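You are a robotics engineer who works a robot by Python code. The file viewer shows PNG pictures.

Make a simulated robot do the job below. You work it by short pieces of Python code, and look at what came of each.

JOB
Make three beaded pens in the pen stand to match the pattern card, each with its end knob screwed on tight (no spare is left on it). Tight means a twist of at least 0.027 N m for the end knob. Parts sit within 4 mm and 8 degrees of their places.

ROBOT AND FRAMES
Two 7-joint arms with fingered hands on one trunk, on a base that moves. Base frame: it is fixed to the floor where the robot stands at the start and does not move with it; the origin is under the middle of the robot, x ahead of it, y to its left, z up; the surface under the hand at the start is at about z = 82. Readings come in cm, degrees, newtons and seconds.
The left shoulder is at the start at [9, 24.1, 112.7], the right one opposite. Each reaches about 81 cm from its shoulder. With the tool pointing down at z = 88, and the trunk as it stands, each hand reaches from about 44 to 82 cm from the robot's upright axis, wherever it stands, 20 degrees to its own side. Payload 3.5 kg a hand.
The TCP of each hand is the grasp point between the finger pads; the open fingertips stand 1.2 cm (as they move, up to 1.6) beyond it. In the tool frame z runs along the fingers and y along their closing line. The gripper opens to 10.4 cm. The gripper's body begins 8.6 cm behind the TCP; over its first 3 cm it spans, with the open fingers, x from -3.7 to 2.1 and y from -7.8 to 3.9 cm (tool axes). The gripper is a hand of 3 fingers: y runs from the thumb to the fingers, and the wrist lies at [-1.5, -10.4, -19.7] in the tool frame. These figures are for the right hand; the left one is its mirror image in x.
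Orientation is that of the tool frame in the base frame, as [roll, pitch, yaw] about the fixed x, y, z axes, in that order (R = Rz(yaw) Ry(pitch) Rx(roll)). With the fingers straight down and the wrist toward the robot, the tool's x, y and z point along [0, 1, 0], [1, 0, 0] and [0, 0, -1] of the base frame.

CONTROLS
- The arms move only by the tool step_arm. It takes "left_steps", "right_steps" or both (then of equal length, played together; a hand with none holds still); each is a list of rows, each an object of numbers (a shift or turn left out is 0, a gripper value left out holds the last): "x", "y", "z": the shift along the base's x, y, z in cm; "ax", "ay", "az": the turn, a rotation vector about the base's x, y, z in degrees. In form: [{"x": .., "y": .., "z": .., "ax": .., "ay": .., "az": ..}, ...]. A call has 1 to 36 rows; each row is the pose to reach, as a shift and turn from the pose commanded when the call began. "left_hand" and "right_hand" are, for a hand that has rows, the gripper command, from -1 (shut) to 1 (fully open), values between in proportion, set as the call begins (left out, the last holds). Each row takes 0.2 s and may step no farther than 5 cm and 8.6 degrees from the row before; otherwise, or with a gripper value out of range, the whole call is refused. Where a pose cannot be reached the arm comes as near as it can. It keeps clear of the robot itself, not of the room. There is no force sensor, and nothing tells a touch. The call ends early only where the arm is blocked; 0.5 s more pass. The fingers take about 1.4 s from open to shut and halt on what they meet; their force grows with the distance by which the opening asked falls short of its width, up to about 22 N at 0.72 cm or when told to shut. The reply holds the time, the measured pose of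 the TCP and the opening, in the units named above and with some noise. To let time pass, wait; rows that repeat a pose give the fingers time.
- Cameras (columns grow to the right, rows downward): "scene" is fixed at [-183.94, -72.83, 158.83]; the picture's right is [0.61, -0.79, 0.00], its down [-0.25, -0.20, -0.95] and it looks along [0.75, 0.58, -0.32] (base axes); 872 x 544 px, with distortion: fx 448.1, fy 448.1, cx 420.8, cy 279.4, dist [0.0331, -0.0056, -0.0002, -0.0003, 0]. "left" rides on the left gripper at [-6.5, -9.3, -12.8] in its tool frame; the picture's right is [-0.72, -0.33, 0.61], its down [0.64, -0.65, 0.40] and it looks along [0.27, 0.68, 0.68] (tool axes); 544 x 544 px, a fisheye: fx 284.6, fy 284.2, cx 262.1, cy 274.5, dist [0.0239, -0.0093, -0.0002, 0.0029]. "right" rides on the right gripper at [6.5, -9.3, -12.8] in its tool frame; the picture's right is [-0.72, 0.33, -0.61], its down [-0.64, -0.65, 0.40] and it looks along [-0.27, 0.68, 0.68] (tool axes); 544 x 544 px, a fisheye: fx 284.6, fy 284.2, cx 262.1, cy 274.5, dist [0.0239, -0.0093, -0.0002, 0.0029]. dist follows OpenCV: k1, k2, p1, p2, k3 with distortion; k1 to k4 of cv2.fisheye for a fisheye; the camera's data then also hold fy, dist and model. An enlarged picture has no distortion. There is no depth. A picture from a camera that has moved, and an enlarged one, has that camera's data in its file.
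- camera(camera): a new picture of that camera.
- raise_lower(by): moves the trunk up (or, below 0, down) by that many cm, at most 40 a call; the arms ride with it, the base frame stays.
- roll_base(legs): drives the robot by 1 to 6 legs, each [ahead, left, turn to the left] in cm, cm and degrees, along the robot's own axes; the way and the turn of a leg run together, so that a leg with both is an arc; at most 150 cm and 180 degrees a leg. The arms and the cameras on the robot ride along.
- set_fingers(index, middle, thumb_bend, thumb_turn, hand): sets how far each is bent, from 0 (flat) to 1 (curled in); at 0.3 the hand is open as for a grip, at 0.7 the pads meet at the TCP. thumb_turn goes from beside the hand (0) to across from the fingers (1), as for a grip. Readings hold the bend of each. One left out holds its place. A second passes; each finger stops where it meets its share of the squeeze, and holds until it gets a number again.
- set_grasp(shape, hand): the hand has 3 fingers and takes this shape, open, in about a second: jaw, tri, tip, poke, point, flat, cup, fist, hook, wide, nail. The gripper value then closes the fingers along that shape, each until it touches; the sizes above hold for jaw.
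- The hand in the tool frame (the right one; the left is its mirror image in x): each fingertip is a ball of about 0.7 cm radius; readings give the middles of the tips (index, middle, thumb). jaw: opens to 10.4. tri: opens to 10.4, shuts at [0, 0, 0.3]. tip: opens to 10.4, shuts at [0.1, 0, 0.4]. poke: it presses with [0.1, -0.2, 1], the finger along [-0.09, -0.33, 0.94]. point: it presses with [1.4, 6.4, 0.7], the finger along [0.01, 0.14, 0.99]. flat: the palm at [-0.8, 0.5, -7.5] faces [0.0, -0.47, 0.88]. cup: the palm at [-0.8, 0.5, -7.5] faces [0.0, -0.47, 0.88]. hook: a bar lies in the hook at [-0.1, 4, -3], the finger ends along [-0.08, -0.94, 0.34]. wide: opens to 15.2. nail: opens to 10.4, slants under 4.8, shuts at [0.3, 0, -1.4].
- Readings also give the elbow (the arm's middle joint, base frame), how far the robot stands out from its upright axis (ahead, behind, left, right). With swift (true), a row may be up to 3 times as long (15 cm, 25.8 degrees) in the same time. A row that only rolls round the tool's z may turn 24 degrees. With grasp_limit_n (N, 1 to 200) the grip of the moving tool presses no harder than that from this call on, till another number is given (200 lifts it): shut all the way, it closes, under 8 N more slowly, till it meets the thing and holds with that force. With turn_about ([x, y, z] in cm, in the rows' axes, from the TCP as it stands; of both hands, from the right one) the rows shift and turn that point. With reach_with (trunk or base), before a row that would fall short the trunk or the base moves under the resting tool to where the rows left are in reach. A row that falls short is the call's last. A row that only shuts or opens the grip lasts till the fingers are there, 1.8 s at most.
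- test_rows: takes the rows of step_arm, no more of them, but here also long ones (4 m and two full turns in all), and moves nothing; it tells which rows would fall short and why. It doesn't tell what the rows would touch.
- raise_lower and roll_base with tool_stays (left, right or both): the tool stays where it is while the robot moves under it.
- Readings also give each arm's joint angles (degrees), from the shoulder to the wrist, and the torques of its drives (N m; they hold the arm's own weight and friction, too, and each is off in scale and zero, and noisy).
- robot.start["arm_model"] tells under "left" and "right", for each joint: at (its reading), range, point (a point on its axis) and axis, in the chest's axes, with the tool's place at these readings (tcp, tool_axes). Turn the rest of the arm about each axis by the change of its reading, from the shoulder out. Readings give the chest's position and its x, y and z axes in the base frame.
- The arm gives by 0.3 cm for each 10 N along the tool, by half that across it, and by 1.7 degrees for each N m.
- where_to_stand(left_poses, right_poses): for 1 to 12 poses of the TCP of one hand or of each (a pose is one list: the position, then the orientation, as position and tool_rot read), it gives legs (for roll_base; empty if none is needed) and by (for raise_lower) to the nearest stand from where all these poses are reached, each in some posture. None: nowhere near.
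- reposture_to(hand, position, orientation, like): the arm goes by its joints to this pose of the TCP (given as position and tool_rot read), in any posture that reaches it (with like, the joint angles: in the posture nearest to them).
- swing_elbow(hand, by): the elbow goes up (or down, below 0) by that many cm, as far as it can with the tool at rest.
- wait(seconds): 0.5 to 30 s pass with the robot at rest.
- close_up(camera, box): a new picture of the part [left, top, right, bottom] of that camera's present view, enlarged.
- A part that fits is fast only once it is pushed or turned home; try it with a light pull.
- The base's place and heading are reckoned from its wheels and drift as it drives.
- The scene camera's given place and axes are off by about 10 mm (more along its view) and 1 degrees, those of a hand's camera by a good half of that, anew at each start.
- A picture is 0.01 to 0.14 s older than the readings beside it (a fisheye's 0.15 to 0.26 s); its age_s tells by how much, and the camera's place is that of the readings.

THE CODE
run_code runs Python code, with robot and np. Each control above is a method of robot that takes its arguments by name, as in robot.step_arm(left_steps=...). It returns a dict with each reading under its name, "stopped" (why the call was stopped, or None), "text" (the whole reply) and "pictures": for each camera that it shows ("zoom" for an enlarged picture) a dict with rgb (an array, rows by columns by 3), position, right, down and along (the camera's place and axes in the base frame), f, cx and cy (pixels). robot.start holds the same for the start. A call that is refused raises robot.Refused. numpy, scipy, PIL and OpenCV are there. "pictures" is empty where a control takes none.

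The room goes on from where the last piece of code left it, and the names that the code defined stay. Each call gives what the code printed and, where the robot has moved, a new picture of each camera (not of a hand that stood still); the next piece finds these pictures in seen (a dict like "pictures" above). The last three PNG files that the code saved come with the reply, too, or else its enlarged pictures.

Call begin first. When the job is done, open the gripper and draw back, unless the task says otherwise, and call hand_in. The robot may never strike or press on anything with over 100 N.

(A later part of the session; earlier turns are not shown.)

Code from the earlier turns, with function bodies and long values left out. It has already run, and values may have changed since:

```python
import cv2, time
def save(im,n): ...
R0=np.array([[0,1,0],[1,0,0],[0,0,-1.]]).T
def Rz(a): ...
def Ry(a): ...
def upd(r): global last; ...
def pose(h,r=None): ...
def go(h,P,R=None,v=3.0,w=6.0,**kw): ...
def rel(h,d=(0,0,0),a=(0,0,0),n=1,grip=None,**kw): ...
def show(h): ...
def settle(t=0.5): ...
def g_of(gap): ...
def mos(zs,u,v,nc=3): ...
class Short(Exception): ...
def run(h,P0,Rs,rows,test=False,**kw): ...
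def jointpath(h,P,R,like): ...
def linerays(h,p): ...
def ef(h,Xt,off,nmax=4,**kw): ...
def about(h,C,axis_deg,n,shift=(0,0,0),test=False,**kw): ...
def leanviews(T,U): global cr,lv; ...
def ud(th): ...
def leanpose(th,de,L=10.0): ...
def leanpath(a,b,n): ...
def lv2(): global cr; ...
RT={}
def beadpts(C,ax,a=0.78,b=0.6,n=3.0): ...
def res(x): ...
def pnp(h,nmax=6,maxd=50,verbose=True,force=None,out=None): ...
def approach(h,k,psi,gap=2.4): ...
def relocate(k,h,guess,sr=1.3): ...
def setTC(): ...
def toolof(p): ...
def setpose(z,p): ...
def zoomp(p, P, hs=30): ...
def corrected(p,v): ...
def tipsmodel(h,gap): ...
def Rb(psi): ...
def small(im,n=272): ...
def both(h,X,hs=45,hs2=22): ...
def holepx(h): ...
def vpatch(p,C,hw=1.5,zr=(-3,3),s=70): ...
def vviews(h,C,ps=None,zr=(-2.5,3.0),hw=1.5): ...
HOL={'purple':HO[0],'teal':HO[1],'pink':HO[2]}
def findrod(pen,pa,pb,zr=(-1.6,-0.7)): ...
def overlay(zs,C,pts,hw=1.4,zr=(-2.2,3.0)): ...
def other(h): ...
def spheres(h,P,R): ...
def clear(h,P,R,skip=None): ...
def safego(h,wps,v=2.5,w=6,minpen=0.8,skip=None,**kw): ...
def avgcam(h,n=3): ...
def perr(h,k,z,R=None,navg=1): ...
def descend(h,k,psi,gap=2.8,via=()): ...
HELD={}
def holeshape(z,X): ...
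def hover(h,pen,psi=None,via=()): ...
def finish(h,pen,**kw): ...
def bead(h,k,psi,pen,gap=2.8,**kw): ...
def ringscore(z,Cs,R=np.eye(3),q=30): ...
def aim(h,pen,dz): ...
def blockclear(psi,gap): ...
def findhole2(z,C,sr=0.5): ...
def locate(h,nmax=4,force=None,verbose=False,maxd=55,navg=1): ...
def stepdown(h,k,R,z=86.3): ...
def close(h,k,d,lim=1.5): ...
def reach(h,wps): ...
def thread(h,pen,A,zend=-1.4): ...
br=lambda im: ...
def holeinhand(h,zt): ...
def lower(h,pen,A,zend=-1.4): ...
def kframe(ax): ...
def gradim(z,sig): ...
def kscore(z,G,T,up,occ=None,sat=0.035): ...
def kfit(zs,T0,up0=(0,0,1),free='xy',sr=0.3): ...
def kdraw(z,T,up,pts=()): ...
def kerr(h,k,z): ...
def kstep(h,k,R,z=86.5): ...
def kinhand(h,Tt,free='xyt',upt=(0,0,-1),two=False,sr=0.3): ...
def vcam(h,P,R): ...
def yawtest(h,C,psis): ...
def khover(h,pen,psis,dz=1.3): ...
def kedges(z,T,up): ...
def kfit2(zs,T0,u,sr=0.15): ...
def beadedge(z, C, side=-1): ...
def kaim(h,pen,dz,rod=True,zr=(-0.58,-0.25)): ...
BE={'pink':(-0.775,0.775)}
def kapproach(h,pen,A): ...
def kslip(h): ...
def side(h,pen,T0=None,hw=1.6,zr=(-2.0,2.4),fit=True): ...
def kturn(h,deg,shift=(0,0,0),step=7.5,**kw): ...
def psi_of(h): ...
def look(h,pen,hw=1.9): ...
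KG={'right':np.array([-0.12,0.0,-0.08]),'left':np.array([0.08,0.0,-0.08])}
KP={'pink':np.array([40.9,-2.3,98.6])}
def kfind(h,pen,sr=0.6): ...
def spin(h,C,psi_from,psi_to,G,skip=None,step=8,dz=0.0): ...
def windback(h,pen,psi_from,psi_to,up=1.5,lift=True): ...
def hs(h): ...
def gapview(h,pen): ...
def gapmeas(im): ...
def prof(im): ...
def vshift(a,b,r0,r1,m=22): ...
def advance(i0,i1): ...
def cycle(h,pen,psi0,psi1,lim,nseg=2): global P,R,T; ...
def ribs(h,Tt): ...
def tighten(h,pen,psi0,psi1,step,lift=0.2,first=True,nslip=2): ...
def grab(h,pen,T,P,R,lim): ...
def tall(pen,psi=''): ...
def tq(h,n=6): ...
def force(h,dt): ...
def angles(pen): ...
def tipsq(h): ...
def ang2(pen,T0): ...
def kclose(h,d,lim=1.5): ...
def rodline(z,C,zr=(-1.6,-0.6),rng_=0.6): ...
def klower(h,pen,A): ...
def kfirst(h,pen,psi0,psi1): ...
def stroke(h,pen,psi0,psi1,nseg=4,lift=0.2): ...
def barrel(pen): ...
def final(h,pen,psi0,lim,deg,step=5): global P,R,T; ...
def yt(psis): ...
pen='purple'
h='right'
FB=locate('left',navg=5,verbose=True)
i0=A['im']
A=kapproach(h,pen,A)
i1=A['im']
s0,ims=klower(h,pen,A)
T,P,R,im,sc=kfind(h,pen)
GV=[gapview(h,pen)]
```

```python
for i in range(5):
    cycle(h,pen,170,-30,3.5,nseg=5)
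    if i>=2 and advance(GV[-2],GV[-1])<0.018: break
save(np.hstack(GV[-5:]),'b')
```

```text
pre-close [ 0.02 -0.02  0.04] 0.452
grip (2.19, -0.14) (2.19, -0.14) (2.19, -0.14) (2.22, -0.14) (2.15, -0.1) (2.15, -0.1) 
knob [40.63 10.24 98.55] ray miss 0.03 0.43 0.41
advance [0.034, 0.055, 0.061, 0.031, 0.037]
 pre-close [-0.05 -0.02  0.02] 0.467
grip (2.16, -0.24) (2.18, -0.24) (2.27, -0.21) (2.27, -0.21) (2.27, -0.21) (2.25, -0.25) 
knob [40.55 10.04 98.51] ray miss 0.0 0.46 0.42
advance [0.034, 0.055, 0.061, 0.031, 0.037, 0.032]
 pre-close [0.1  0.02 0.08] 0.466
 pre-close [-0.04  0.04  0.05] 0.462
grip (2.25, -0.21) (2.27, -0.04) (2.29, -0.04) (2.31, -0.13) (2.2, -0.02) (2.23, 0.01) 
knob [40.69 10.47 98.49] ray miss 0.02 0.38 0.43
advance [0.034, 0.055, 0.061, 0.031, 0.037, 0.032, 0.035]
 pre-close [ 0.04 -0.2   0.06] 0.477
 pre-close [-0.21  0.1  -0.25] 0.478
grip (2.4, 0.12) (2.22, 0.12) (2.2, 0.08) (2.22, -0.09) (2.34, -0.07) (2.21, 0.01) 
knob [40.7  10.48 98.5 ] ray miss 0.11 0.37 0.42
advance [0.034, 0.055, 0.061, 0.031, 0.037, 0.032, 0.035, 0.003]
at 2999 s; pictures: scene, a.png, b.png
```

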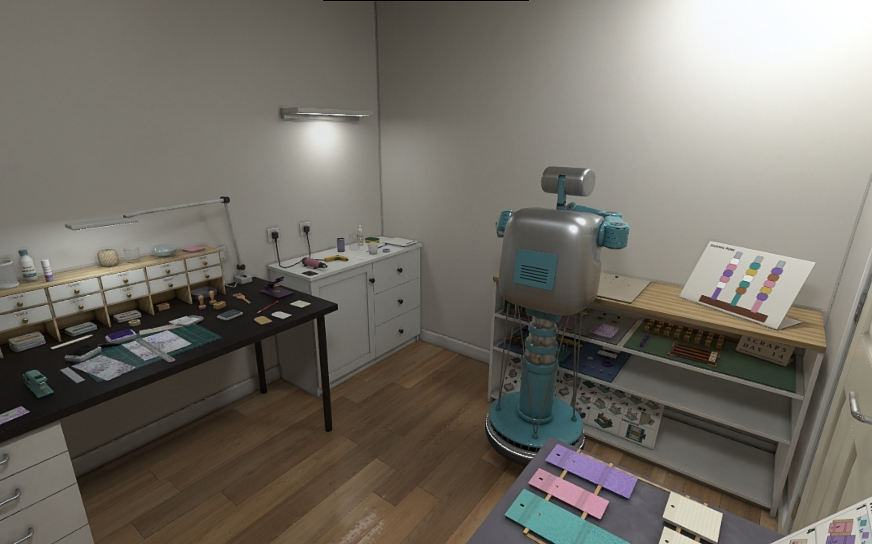

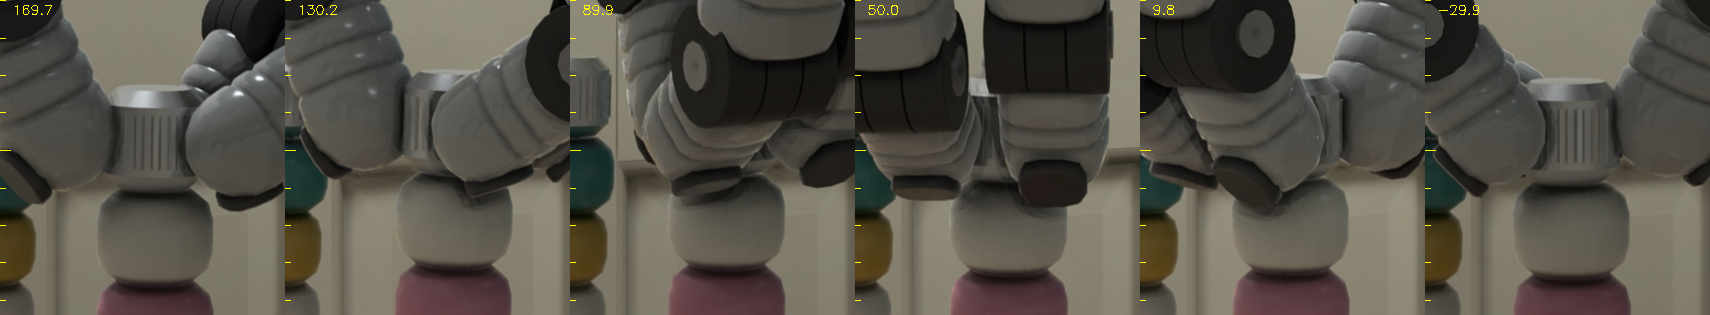

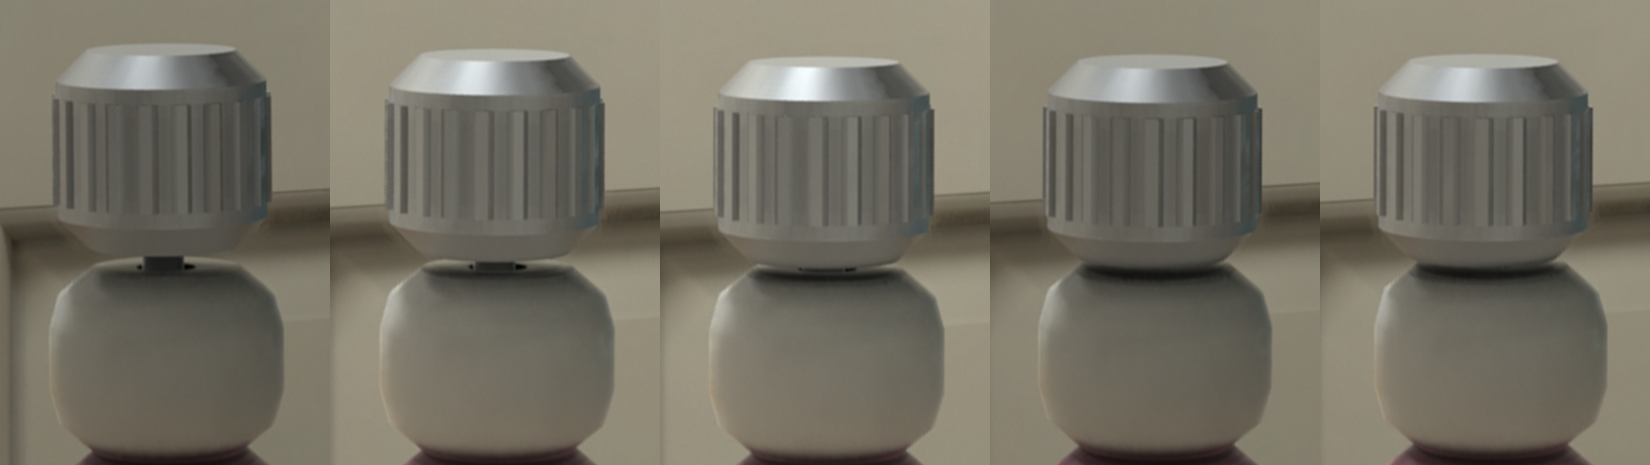

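```python
def hexang(pen,zc=89.5):
    Cb=np.r_[HOL[pen][:2]+(KP[pen][:2]-HOL[pen][:2])*(zc-85)/13.5,zc]; D=np.linalg.norm(Cb-FB['position']); zb=zoomp(FB,Cb,int(np.clip(500/D,14,40))); ib,e,s2,_=vpatch(zb,Cb,1.0,(-0.3,0.3),200)
    f=np.log(cv2.GaussianBlur(ib.astype(np.float32),(0,0),1.5).mean(0)+10); gp=np.sqrt(np.sqrt((np.gradient(f,axis=0)**2).sum(1))); best=(0,)
    for Rc in (0.68,0.69,0.70):
        for t in np.arange(-60,0,0.25):
            s=Rc*np.sin(np.radians(t+np.array([-60,0,60,120]))); s=s/(1-Rc*np.cos(np.radians(t+np.array([-60,0,60,120])))/D); c=np.arange(-0.25,0.25,0.005)
            v=np.interp(c[:,None]+s,s2,gp).sum(1); i=v.argmax()
            if v[i]>best[0]: best=(v[i],t,Rc,c[i],s+c[i])
    ib=ib.copy()
    for s in best[4]: x=int(round(np.interp(s,s2,np.arange(len(s2))))); cv2.line(ib,(x,0),(x,15),(255,255,0),1)
    return best[1],ib
def restang(pen):
    a=angles(pen); b=hexang(pen); print('rib',round(a[0],1),round(a[1]),'hex',b[0],'rel',round((a[0]-b[0])%15,1)); return np.vstack([cv2.resize(a[2][:100],(400,125)),b[1]])
KG['right']=np.array([-0.05,0.0,-0.15]); RA=[restang(pen)]
for j in range(2):
    a=final(h,pen,170,7,65); rel(h,[0,0,1.5],n=2); windback(h,pen,a,170,lift=False); T,P,R,im,sc=kfind(h,pen); KP[pen]=T; RA.append(restang(pen))
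save(np.hstack(RA),'c')
```

```text
rib -2.8 146 hex -58.5 rel 10.7
knob [40.7  10.48 98.5 ] ray miss 0.1 0.36 0.42
 pre-close [-0.09  0.02 -0.07] 0.485
start (2.1, -0.23) 0.46
  165 (2.1, -0.23) 0.46  160 (2.13, -0.23) 1.02  155 (2.13, -0.23) 1.06  150 (2.13, -0.23) 1.073  145 (2.13, -0.23) 1.073  140 (2.13, -0.23) 1.067  135 (2.12, -0.17) 1.04  130 (2.12, -0.17) 1.04  125 (2.12, -0.17) 1.033  120 (2.1, -0.2) 0.333  115 (1.99, -0.22) 0.313  110 (2.1, -0.15) 0.307  105 (2.05, -0.16) 0.947
open 1.067
knob [40.62 10.19 98.47] ray miss 0.16 0.43 0.41
rib -1.4 205 hex -58.5 rel 12.1
knob [40.62 10.19 98.47] ray miss 0.16 0.43 0.42
 pre-close [-0.1   0.09  0.07] 0.485
start (2.0, 0.06) 0.467
  165 (2.0, 0.06) 1.027  160 (2.0, 0.06) 1.02  155 (2.08, 0.06) 1.06  150 (2.08, 0.06) 1.067  145 (1.99, 0.06) 1.073  140 (1.99, 0.06) 1.073  135 (1.99, 0.06) 1.067  130 (1.99, 0.06) 1.06  125 (2.02, 0.01) 1.053  120 (1.81, 0.56) 1.04  115 (1.8, 0.56) 1.053  110 (1.94, 0.37) 1.047  105 (1.92, 0.41) 1.053
open 0.453
knob [40.68 10.46 98.49] ray miss 0.09 0.42 0.46
rib 1.4 223 hex -58.5 rel 14.9
at 3046 s; pictures: scene, a.png, b.png, c.png
```

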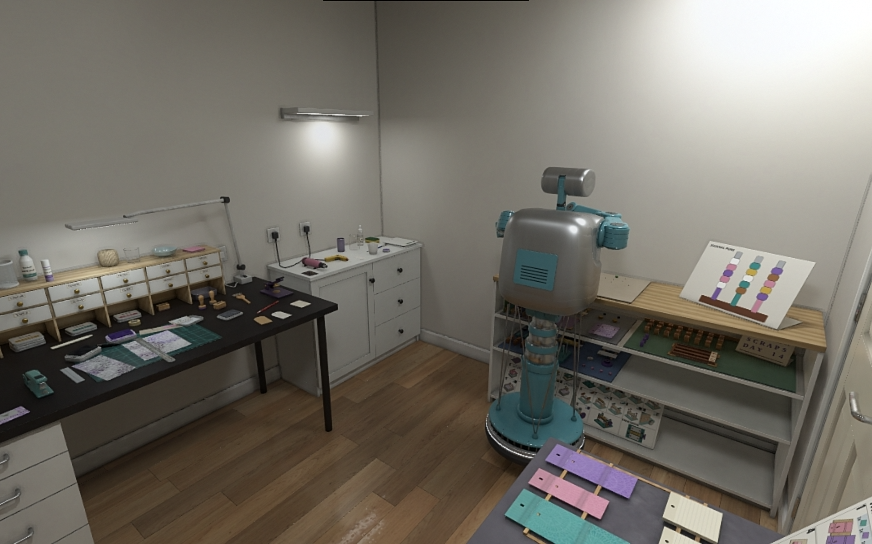

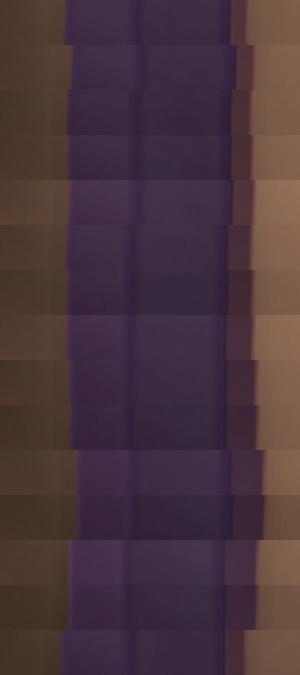

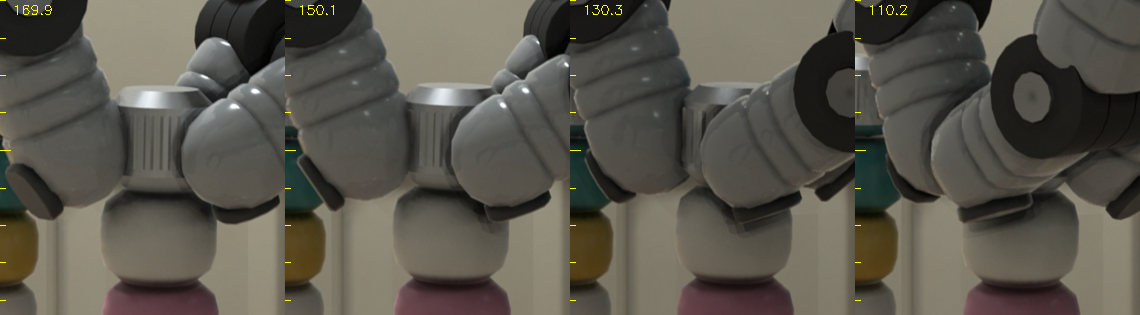

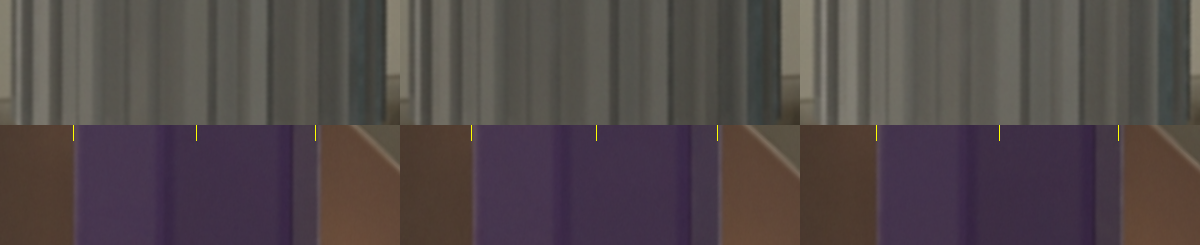

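```python
def barrel(pen):
    Cb=np.r_[HOL[pen][:2],88.6]; D=np.linalg.norm(Cb-FB['position']); zb=zoomp(FB,Cb,int(np.clip(600/D,14,40))); ib,e,s2,_=vpatch(zb,Cb,1.0,(-0.12,0.12),150)
    f=np.log(cv2.GaussianBlur(ib.astype(np.float32),(0,0),1).mean(0)+10); gp=np.sqrt((np.gradient(f,axis=0)**2).sum(1))
    iL=np.argmax(gp*((s2>-0.95)&(s2<-0.35))); iE=np.argmax(gp*((s2>s2[iL]+0.2)&(s2<s2[iL]+0.85)))
    return round(float(s2[iE]-s2[iL]),3),ib
g0=gapview(h,pen); r0=angles(pen)
rel(h,[0,0,0]); spin(h,np.r_[HOL[pen][:2],KP[pen][2]+1.5],170,-30,KG[h],skip=pen)
T,P,R,im,sc=kfind(h,pen); KP[pen]=T; save(im,'c'); assert sc>0.3
grab(h,pen,T,P,R,3.0); C=np.r_[HOL[pen][:2],KP[pen][2]+0.05]; go(h,C-Rb(-30)@KG[h],Rb(-30),v=0.2); a=-30; b=barrel(pen); bs=[b[1]]; print(b[0])
for i in range(12):
    spin(h,C,a,a+13,KG[h],skip=pen); a+=13; q=tipsq(h); b=barrel(pen); bs.append(b[1]); print(a,q,b[0],end=' | ')
    if q[0]<1.7 or abs(q[1])>0.7: print('wanders'); break
windback(h,pen,a,170); T,P,R,im,sc=kfind(h,pen); KP[pen]=T; g1=gapview(h,pen); r1=angles(pen); print('advance',advance(g0,g1),'rib',r0[0],r1[0]); bs.append(barrel(pen)[1])
save(np.vstack(bs),'a'); save(np.hstack([g0,g1]),'b')
```

```text
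knob [40.66 10.42 98.49] ray miss 0.06 0.62 0.41
 pre-close [ 0.09 -0.03 -0.01] 0.646
0.54
-17 (2.2, -0.24) 0.613 | -4 (2.02, -0.06) 0.66 | 9 (2.03, -0.06) 0.64 | 22 (2.08, -0.15) 0.713 | 35 (2.08, -0.15) 0.72 | 48 (2.12, -0.24) 0.707 | 61 (2.09, -0.18) 0.713 | 74 (2.11, -0.22) 0.673 | 87 (2.06, -0.12) 0.573 | 100 (2.09, -0.27) 0.627 | 113 (2.07, -0.32) 0.567 | 126 (2.1, -0.32) 0.573 | knob [40.71 10.41 98.5 ] ray miss 0.01 0.44 0.46
advance -0.005 rib 1.3579919686057151 1.7632788642072061
at 3082 s; pictures: scene, c.png, a.png, b.png
```

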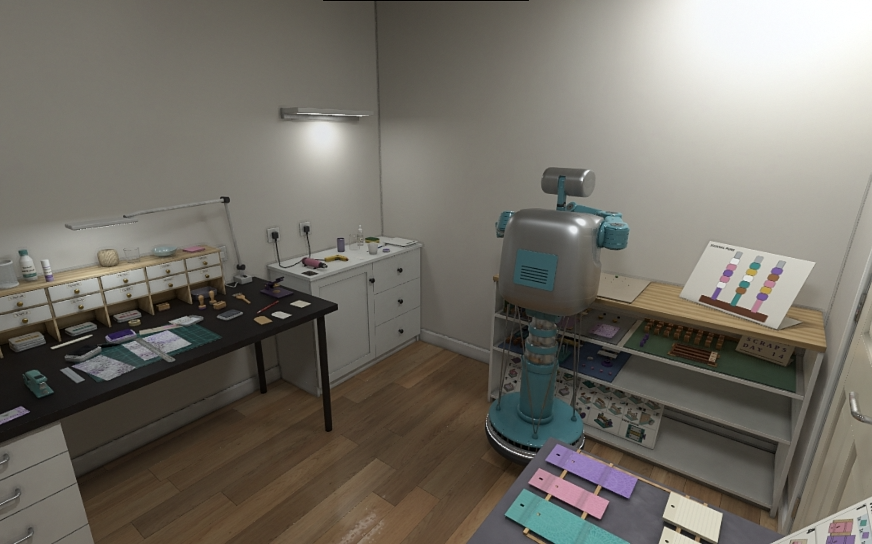

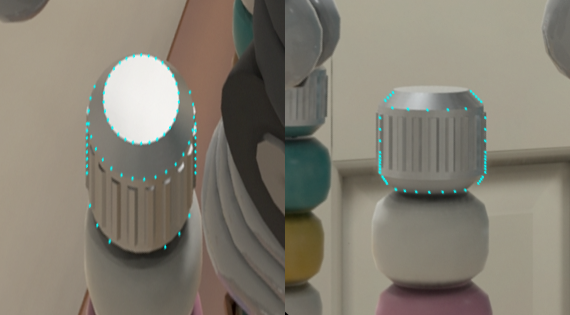

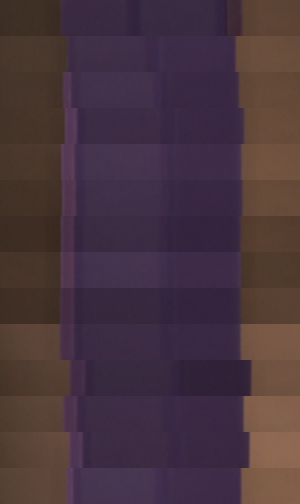

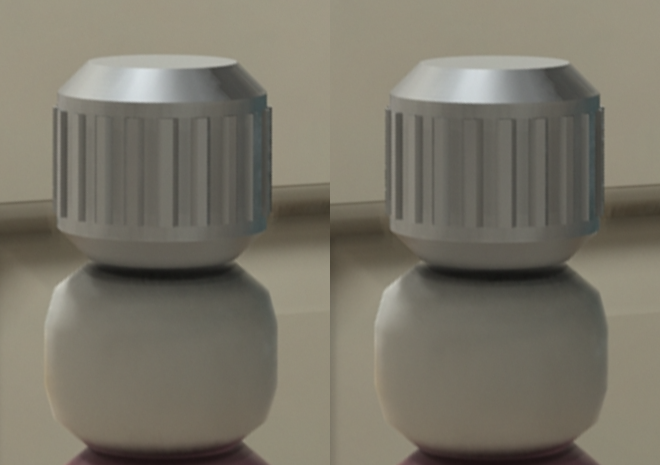

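```python
a=final(h,pen,170,7,75)
rel(h,[0,0,4.0],n=3); RT[pen]=np.r_[KP[pen][:2],97.67]; show('right')
```

```text
knob [40.71 10.41 98.49] ray miss 0.01 0.44 0.45
 pre-close [ 0.05  0.03 -0.  ] 0.477
start (2.13, -0.23) 0.587
  165 (2.13, -0.23) 0.573  160 (2.13, -0.23) 0.533  155 (2.04, -0.23) 0.52  150 (2.04, -0.23) 0.433  145 (2.08, -0.21) 0.487  140 (1.97, -0.19) 0.48  135 (2.02, -0.19) 0.467  130 (2.02, -0.19) 0.36  125 (1.98, -0.14) 0.34  120 (1.91, -0.14) 0.327  115 (1.91, -0.14) 0.353  110 (1.91, -0.14) 0.28  105 (1.9, -0.14) 0.233  100 (2.14, -0.24) 0.827  95 (2.1, -0.09) 0.547
open 0.627
right [40.61, 10.38, 102.4] [-179.8, 0.0, -174.6] gap 2.8 q [108.4, 11.1, -95.0, 94.4, 109.8, -50.7, -16.8] chest [5.17, -0.03, 118.72] t 3105.5
at 3106 s; pictures: scene, right, a.png, b.png
```

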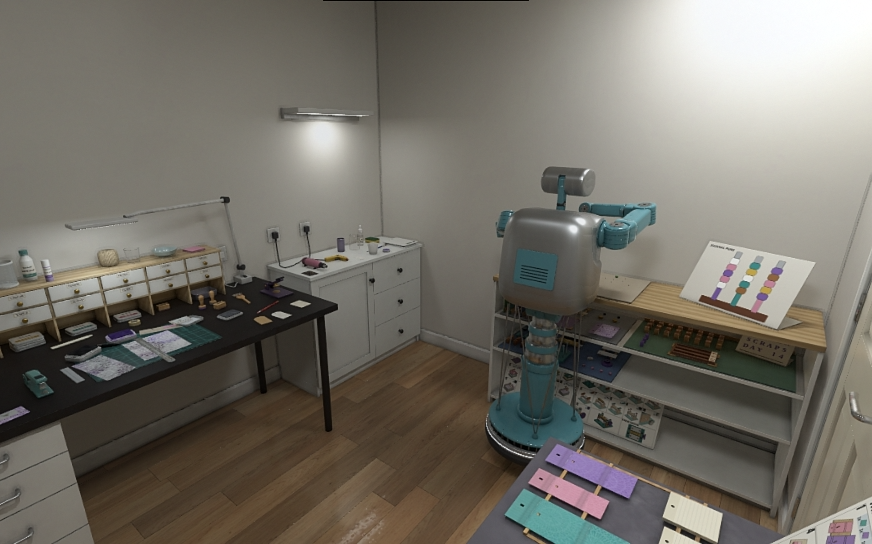

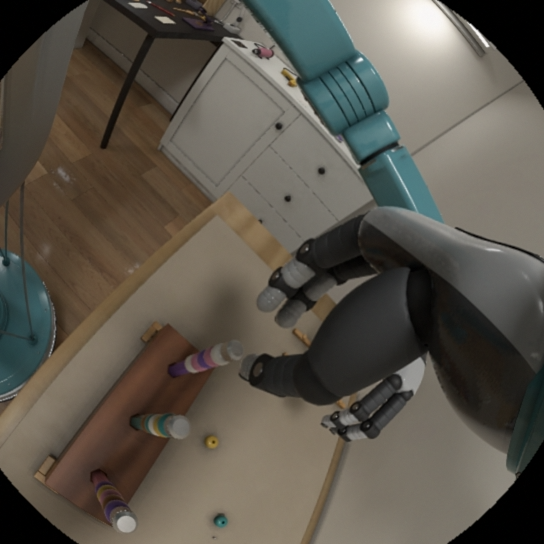

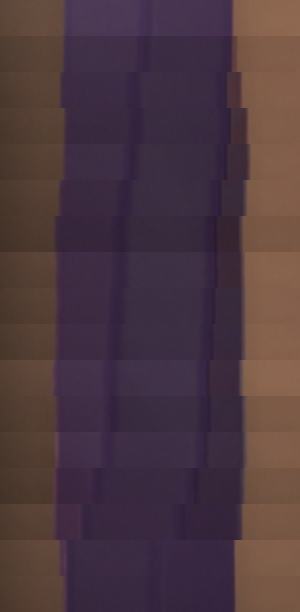

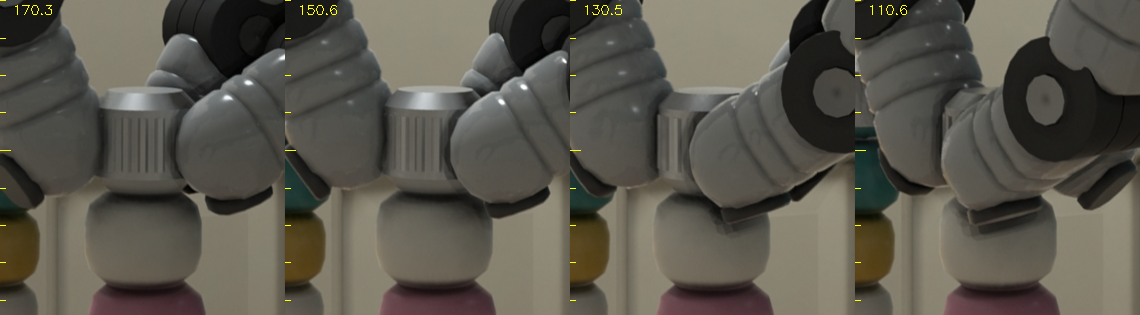

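```python
safego(h,[(np.array([46,0,103]),Rb(85)),(np.array([55,-10,102]),Rb(85)),(np.array([57,-9,94]),Rz(88)@Ry(-24)@R0)]); settle()
pl=locate('left',navg=4,verbose=True); pr=locate('right',navg=4,verbose=True); ims=[]
for k in ('purple','teal','pink'):
    T0=np.r_[HOL[k][:2],98.48]; zs=[zoomp(p,T0-[0,0,0.7],int(np.clip(700/np.linalg.norm(T0-p['position']),18,45))) for p in (pl,pr)]
    Ts=[kfit([z],T0,free='xyz',sr=0.75) for z in zs]; ns=[]
    for z,t in zip(zs,Ts): d=t[0]-z['position']; n=np.array([d[1],-d[0]]); ns.append(n/np.linalg.norm(n))
    xy=np.linalg.solve(ns,[n@t[0][:2] for n,t in zip(ns,Ts)])
    zt=[z['position'][2]+(t[0]-z['position'])[2]*np.linalg.norm(xy-z['position'][:2])/np.linalg.norm((t[0]-z['position'])[:2]) for z,t in zip(zs,Ts)]
    print(k,'knob top',xy,np.round(zt,2),'off hole',xy-HOL[k][:2],'lean',round(np.degrees(np.linalg.norm(xy-HOL[k][:2])/13.5),1),[t[2] for t in Ts]); KP[k]=np.r_[xy,np.mean(zt)]
    for p in (pl,pr):
        C=np.r_[HOL[k][:2],92.5]; z=zoomp(p,C,int(np.clip(2500/np.linalg.norm(C-p['position']),40,140))); ims.append(vpatch(z,C,2.0,(-7,7),55)[0])
save(np.hstack(ims),'a')
save(np.hstack([zoomp(pl,[40.7,3.8,90],125)['rgb'],zoomp(pr,[40.7,3.8,90],125)['rgb']]),'b')
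```

```text
loc left ['ye1', 'te2'] [-0.08  0.02 -0.01  0.01  0.01  0.01] maxres 0.3
loc right ['gr', 'te2', 'ye1'] [ 0.11 -0.05 -0.07 -0.03 -0.02 -0.02] maxres 0.4
purple knob top [40.83 10.46] [98.49 98.52] off hole [0.14 0.15] lean 0.9 [np.float64(0.447), np.float64(0.526)]
teal knob top [40.36  3.98] [98.48 98.54] off hole [-0.34  0.18] lean 1.6 [np.float64(0.481), np.float64(0.515)]
pink knob top [40.67 -2.55] [98.5  98.54] off hole [-0.06  0.17] lean 0.7 [np.float64(0.424), np.float64(0.514)]
at 3110 s; pictures: scene, right, a.png, b.png
```

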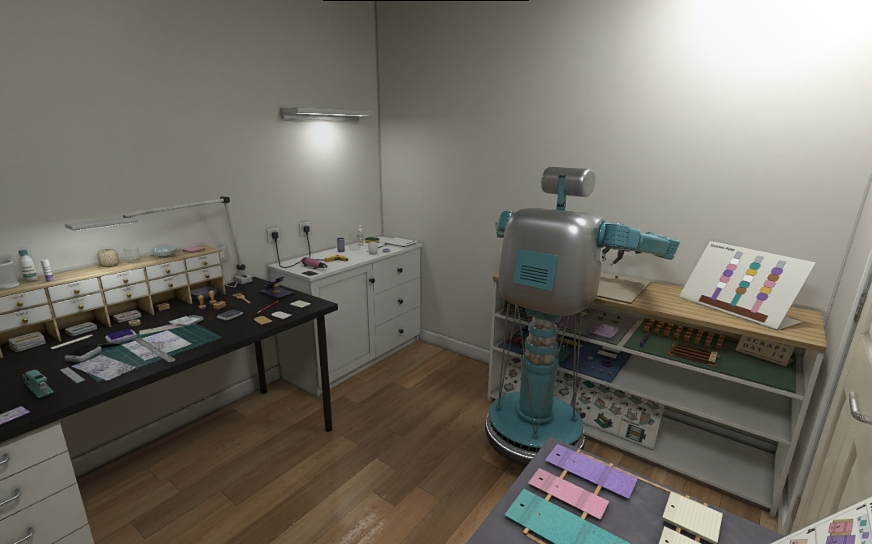

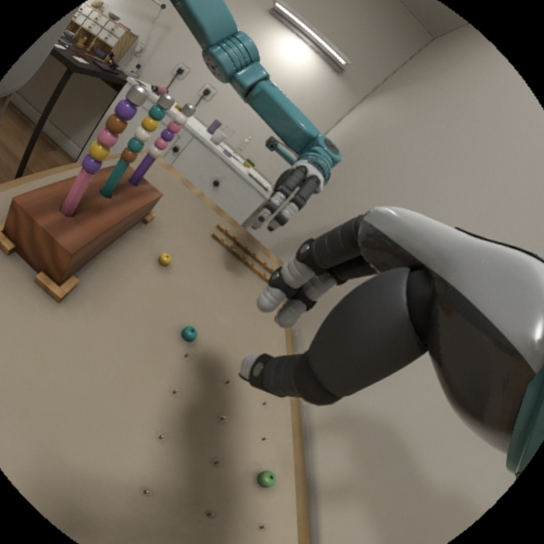

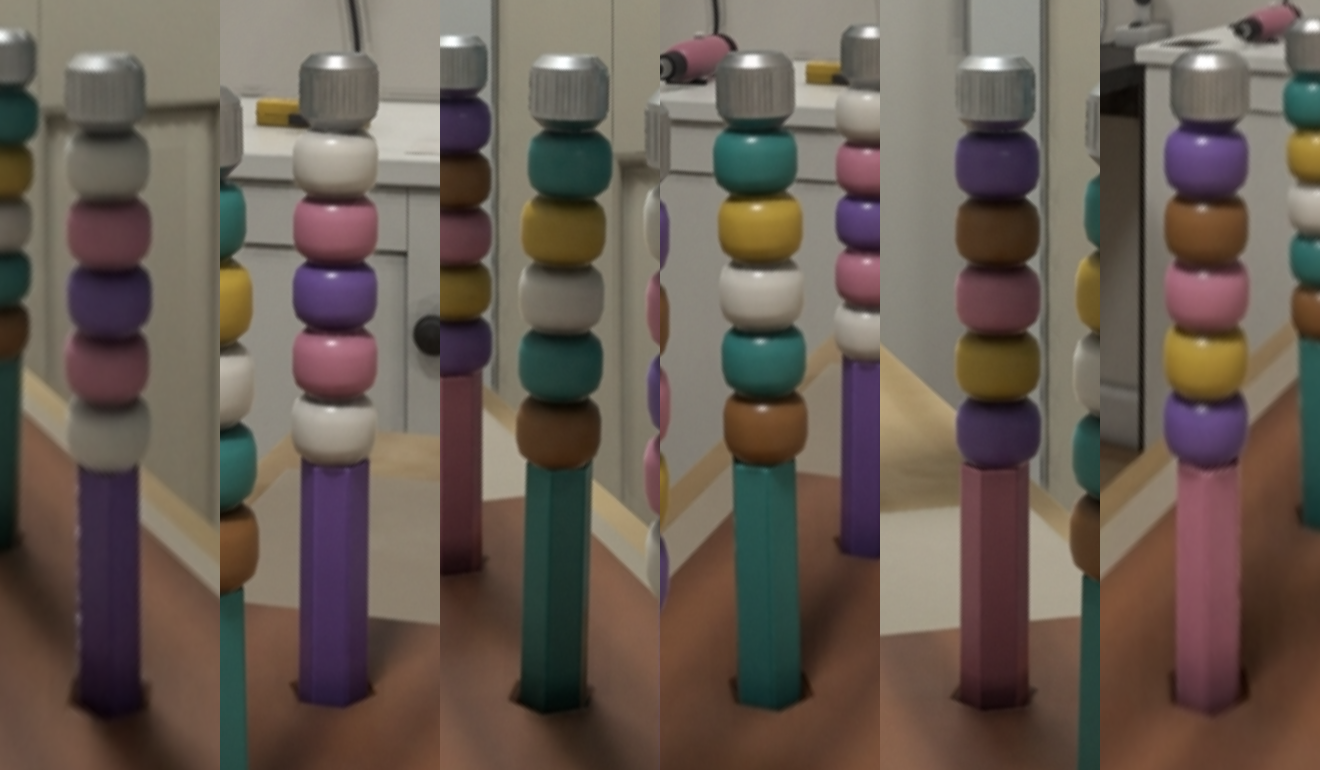

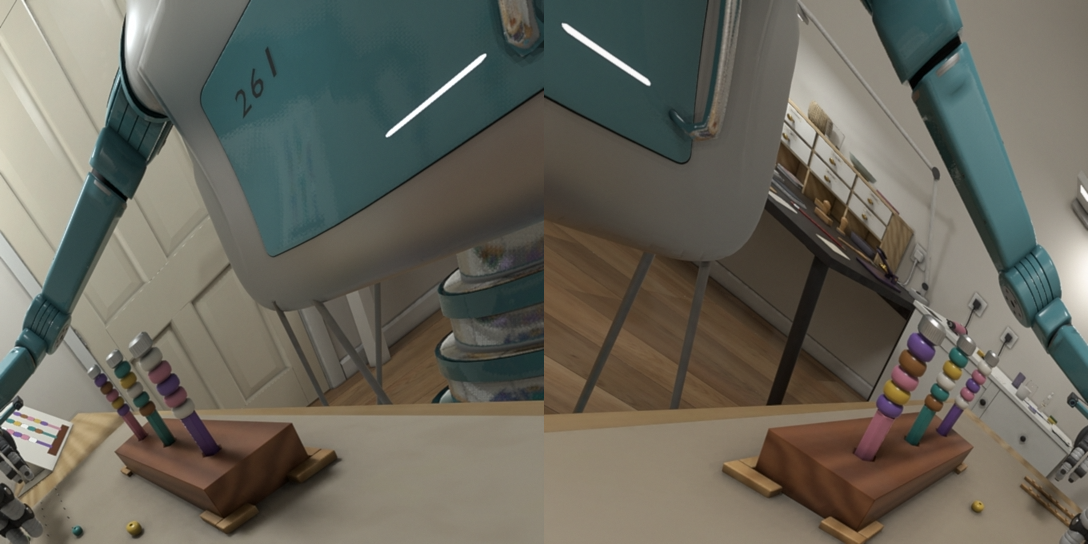

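```python
for k in KP: RT[k]=np.r_[KP[k][:2],97.67]
safego('right',[(np.array([55,-10,103]),Rb(85))])
upd(robot.raise_lower(by=5,tool_stays='both')); settle()
safego('left',[(np.array([57,9,93.]),Rz(-92)@Ry(-27)@R0)]); settle()
def backcheck(pen,start):
    global T,P,R,FB
    h='right'; C=np.r_[HOL[pen][:2],KP[pen][2]]
    safego(h,[(C+[0,0,4],Rb(start)),(C+[0,0,4],Rb(40)),(C+[0,0,4],Rb(-30)),(C+[0,0,1.5]-Rb(-30)@KG[h],Rb(-30),0.8)],skip=pen); settle()
    FB=locate('left',navg=5); T,P,R,im,sc=kfind(h,pen); KP[pen]=T; save(im,'c'); assert sc>0.3
    g0=gapview(h,pen)
    grab(h,pen,T,P,R,3.0); C=np.r_[HOL[pen][:2],KP[pen][2]+0.05]; go(h,C-Rb(-30)@KG[h],Rb(-30),v=0.2); a=-30; b=barrel(pen); bs=[b[1]]; print(b[0])
    for i in range(12):
        spin(h,C,a,a+14,KG[h],skip=pen); a+=14; q=tipsq(h); b=barrel(pen); bs.append(b[1]); print(a,q,b[0],end=' | ')
        if q[0]<1.7 or abs(q[1])>0.7: print('wanders'); break
    windback(h,pen,a,180); T,P,R,im,sc=kfind(h,pen); KP[pen]=T; g1=gapview(h,pen); print('advance',advance(g0,g1)); bs.append(barrel(pen)[1])
    st=np.vstack(bs); save(np.hstack([g0,g1,cv2.resize(st,(300,g0.shape[0]))]),'b')
backcheck('teal',85)
```

```text
knob [40.32  3.85 98.47] ray miss 0.09 0.58 0.36
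 pre-close [ 0.05 -0.12 -0.19] 0.613
 pre-close [ 0.04 -0.11 -0.07] 0.615
0.507
-16 (2.19, -0.34) 0.587 | -2 (2.24, -0.24) 0.6 | 12 (2.13, -0.24) 0.613 | 26 (2.11, -0.35) 0.653 | 40 (2.18, -0.22) 0.613 | 54 (2.18, -0.22) 0.613 | 68 (2.17, -0.35) 0.66 | 82 (2.17, -0.35) 0.567 | 96 (2.18, -0.34) 0.62 | 110 (2.15, -0.28) 0.613 | 124 (2.15, -0.28) 0.56 | 138 (2.15, -0.28) 0.613 | knob [40.72  3.92 98.48] ray miss 0.03 0.5 0.38
advance 0.024
at 3152 s; pictures: scene, right, left, c.png, b.png
```

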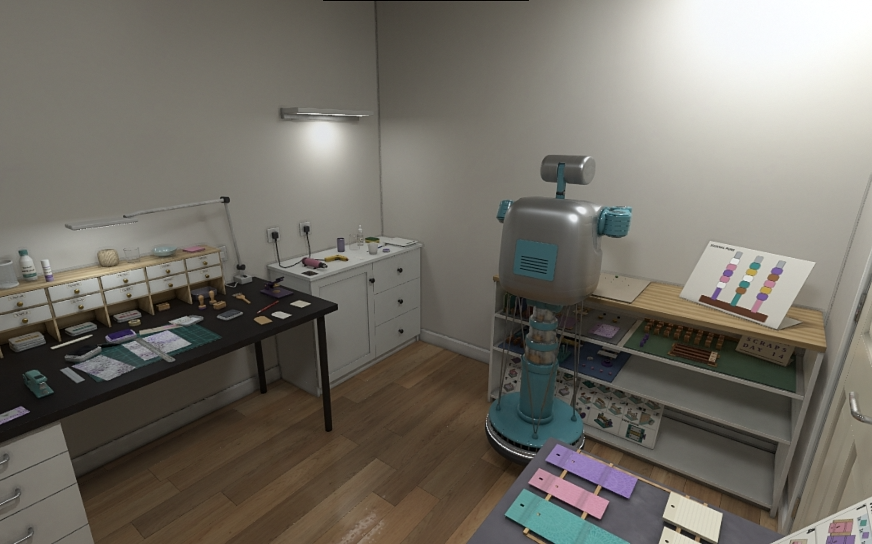

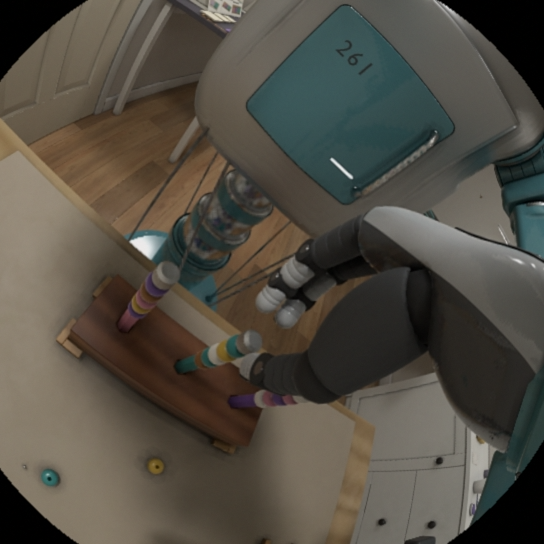

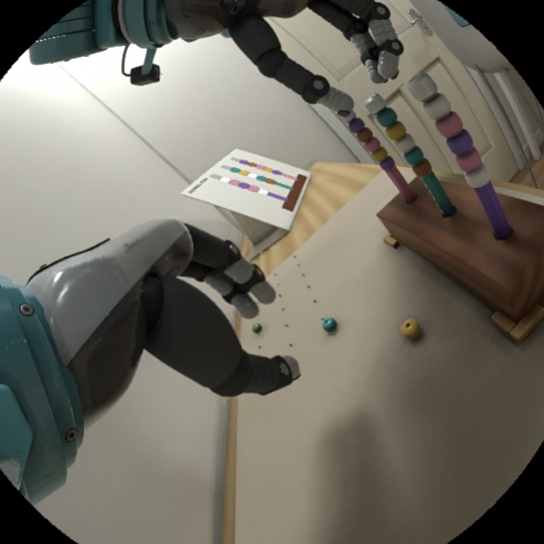

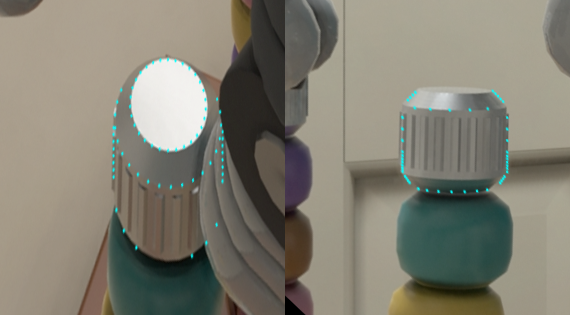

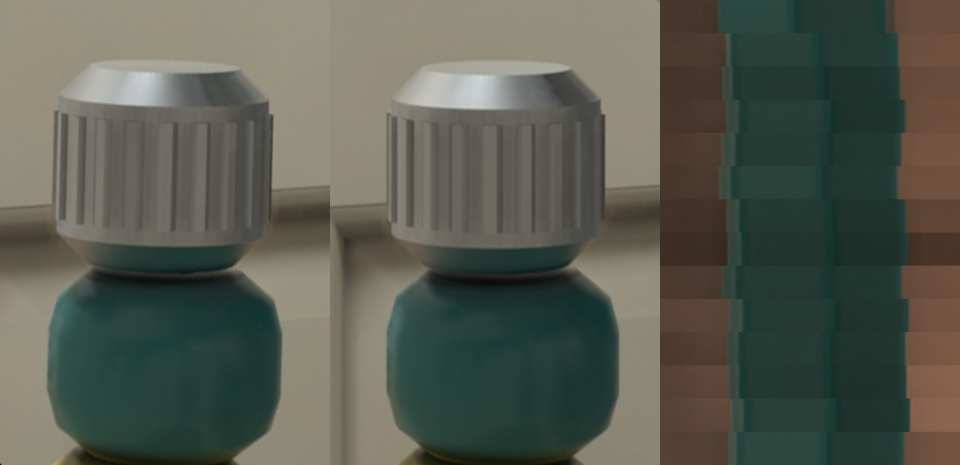

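```python
def final(h,pen,psi0,lim,deg,step=5,stop=0.355):
    global T,P,R
    T,P,R,im,sc=kfind(h,pen); KP[pen]=T
    if sc<0.33: save(im,'c'); raise Short()
    grab(h,pen,T,P,R,3.5); C=np.r_[HOL[pen][:2],KP[pen][2]+0.08]; go(h,C-Rb(psi0)@KG[h],Rb(psi0),v=0.2)
    rel(h,grip=-1,grasp_limit_n=lim); settle(); a=psi0; b=barrel(pen); bs=[b[1]]; print('start',tipsq(h),b[0])
    for i in range(int(round(deg/step))):
        about(h,pose(h)[0]+pose(h)[1]@KG[h],[0,0,-step],2); a-=step; q=tipsq(h)
        if q[0]<1.7 or abs(q[1])>0.6: print(' grip wanders',q); break
        b=barrel(pen); bs.append(b[1]); print(' ',a,q,b[0],end='')
        if b[0]<stop and i>6: break
    rel(h,grip=g_of(2.8)); settle(); b=barrel(pen); bs.append(b[1]); print('\nopen',b[0]); save(np.vstack(bs),'a'); return a
a=final('right','teal',180,7,65); rel('right',[0,0,4.0],n=3)
backcheck('pink',a)
```

```text
knob [40.71  3.92 98.46] ray miss 0.03 0.49 0.39
 pre-close [-0.18  0.11 -0.29] 0.452
 pre-close [ 0.   -0.07  0.08] 0.464
start (2.12, 0.03) 0.573
  175 (2.12, 0.03) 0.56  170 (2.12, 0.03) 0.527  165 (2.12, 0.03) 0.507  160 (2.12, 0.03) 0.473  155 (1.99, -0.13) 0.467  150 (2.12, -0.15) 0.46  145 (2.12, -0.15) 0.433  140 (2.04, 0.01) 0.393  135 (2.04, 0.01) 0.36  130 (2.0, -0.07) 0.34
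open 0.507
knob [40.64 -2.75 98.46] ray miss 0.06 0.63 0.41
 pre-close [-0.05 -0.1  -0.12] 0.644
 pre-close [ 0.02 -0.01  0.01] 0.64
0.4
-16 (2.14, -0.24) 0.513 | -2 (2.13, -0.24) 0.567 | 12 (2.18, -0.35) 0.573 | 26 (2.27, 0.03) 0.587 | 40 (2.19, -0.17) 0.587 | 54 (2.25, -0.29) 0.58 | 68 (2.18, -0.16) 0.58 | 82 (2.18, -0.16) 0.58 | 96 (2.17, 0.21) 0.58 | 110 (2.12, 0.21) 0.58 | 124 (2.12, 0.21) 0.58 | 138 (2.12, 0.21) 0.573 | knob [40.42 -2.64 98.46] ray miss 0.1 0.54 0.42
advance 0.007
at 3208 s; pictures: scene, right, a.png, c.png, b.png
```

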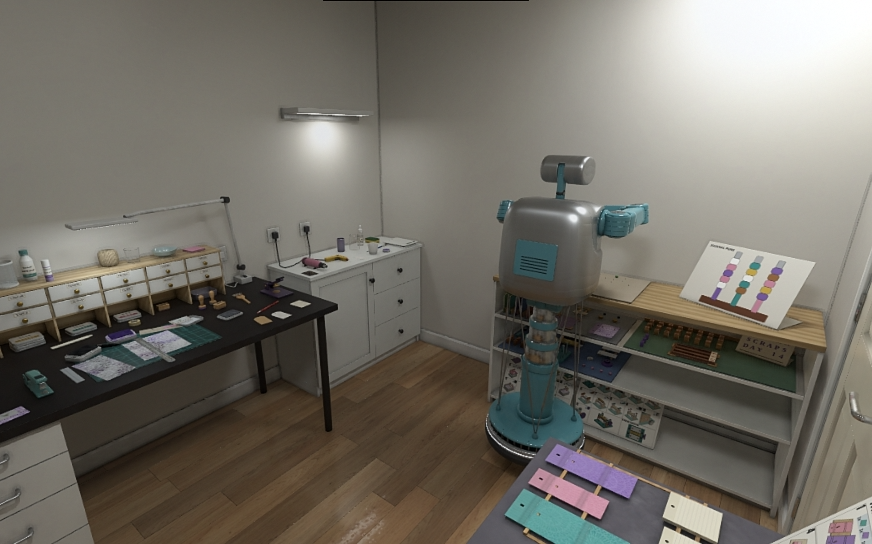

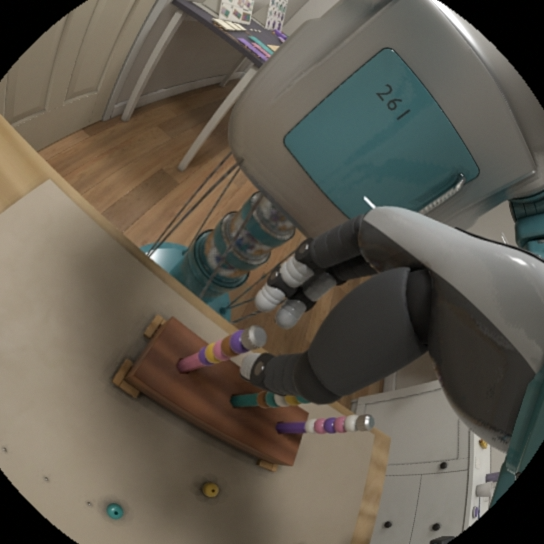

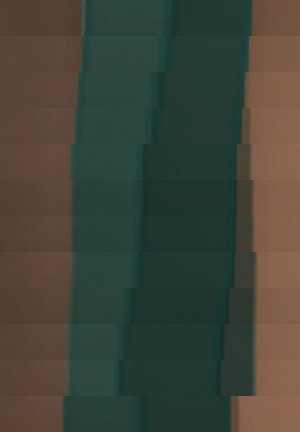

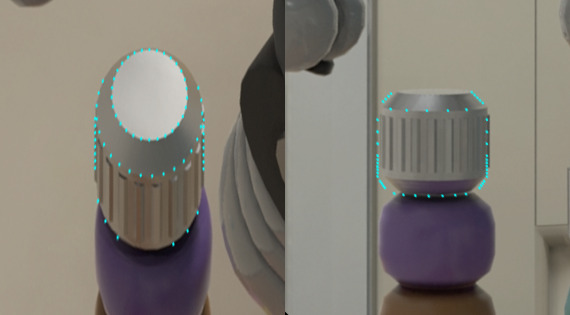

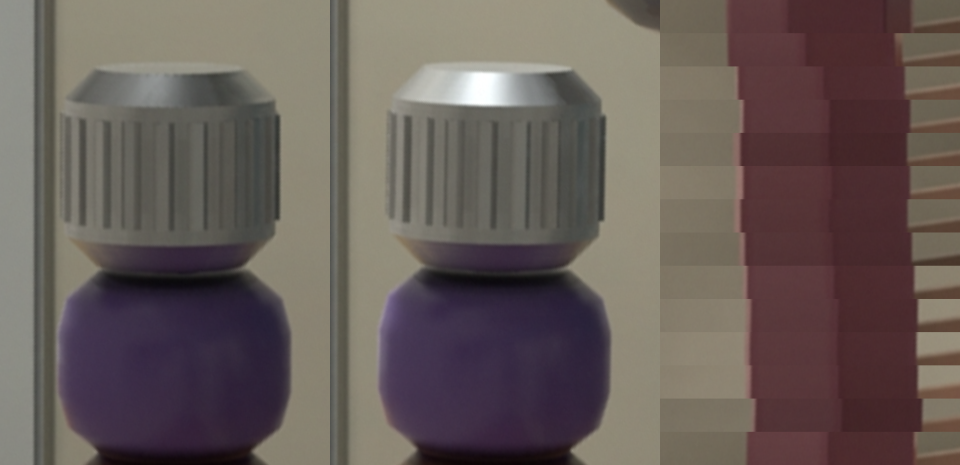

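```python
a=final('right','pink',180,7,70,stop=0.30); rel('right',[0,0,4.5],n=3); h='right'
for k in KP: RT[k]=np.r_[KP[k][:2],97.67]
safego(h,[(np.array([48,-8,103]),Rb(100)),(np.array([55,-10,102]),Rb(85)),(np.array([57,-9,94]),Rz(88)@Ry(-24)@R0)])
safego('left',[(np.array([57,16,93.5]),Rz(-92)@Ry(-27)@R0)]); settle(2)
def survey():
    pl=locate('left',navg=4); pr=locate('right',navg=4); ims=[]
    for k in ('purple','teal','pink'):
        T0=np.r_[HOL[k][:2],98.48]; zs=[zoomp(p,T0-[0,0,0.7],int(np.clip(700/np.linalg.norm(T0-p['position']),18,45))) for p in (pl,pr)]
        Ts=[kfit([z],T0,free='xyz',sr=0.75) for z in zs]; ns=[]
        for z,t in zip(zs,Ts): d=t[0]-z['position']; n=np.array([d[1],-d[0]]); ns.append(n/np.linalg.norm(n))
        xy=np.linalg.solve(ns,[n@t[0][:2] for n,t in zip(ns,Ts)])
        zt=[z['position'][2]+(t[0]-z['position'])[2]*np.linalg.norm(xy-z['position'][:2])/np.linalg.norm((t[0]-z['position'])[:2]) for z,t in zip(zs,Ts)]
        print(k,'knob top',xy,np.round(zt,2),'off hole',xy-HOL[k][:2],'lean',round(np.degrees(np.linalg.norm(xy-HOL[k][:2])/13.5),1)); KP[k]=np.r_[xy,np.mean(zt)]
        for p in (pl,pr):
            C=np.r_[HOL[k][:2],92.5]; z=zoomp(p,C,int(np.clip(2500/np.linalg.norm(C-p['position']),40,140))); ims.append(vpatch(z,C,2.0,(-7,7),45)[0])
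    save(np.hstack(ims),'b'); print('spares seen',pl['seen'],pr['seen'])
survey()
```

```text
knob [40.43 -2.65 98.44] ray miss 0.09 0.54 0.43
 pre-close [-0.02  0.16 -0.11] 0.505
 pre-close [-0.02 -0.    0.13] 0.507
start (2.04, -0.08) 0.5
  175 (2.03, -0.14) 0.46  170 (2.03, -0.11) 0.427  165 (1.98, -0.21) 0.38  160 (1.98, -0.21) 0.373  155 (1.98, -0.21) 0.373  150 (1.98, -0.3) 0.36  145 (2.03, -0.3) 0.34  140 (2.06, -0.41) 0.327  135 (1.92, -0.46) 0.333  130 (1.96, -0.31) 0.327  125 (2.01, -0.33) 0.3 grip wanders (2.1, -0.64)

open 0.447
purple knob top [40.8 10.4] [98.47 98.52] off hole [0.11 0.08] lean 0.6
teal knob top [40.81  4.08] [98.45 98.51] off hole [0.11 0.28] lean 1.3
pink knob top [40.77 -2.42] [98.47 98.48] off hole [0.05 0.29] lean 1.2
spares seen ['ye1', 'te2'] ['gr', 'te2', 'ye1']
at 3236 s; pictures: scene, right, left, a.png, b.png
```

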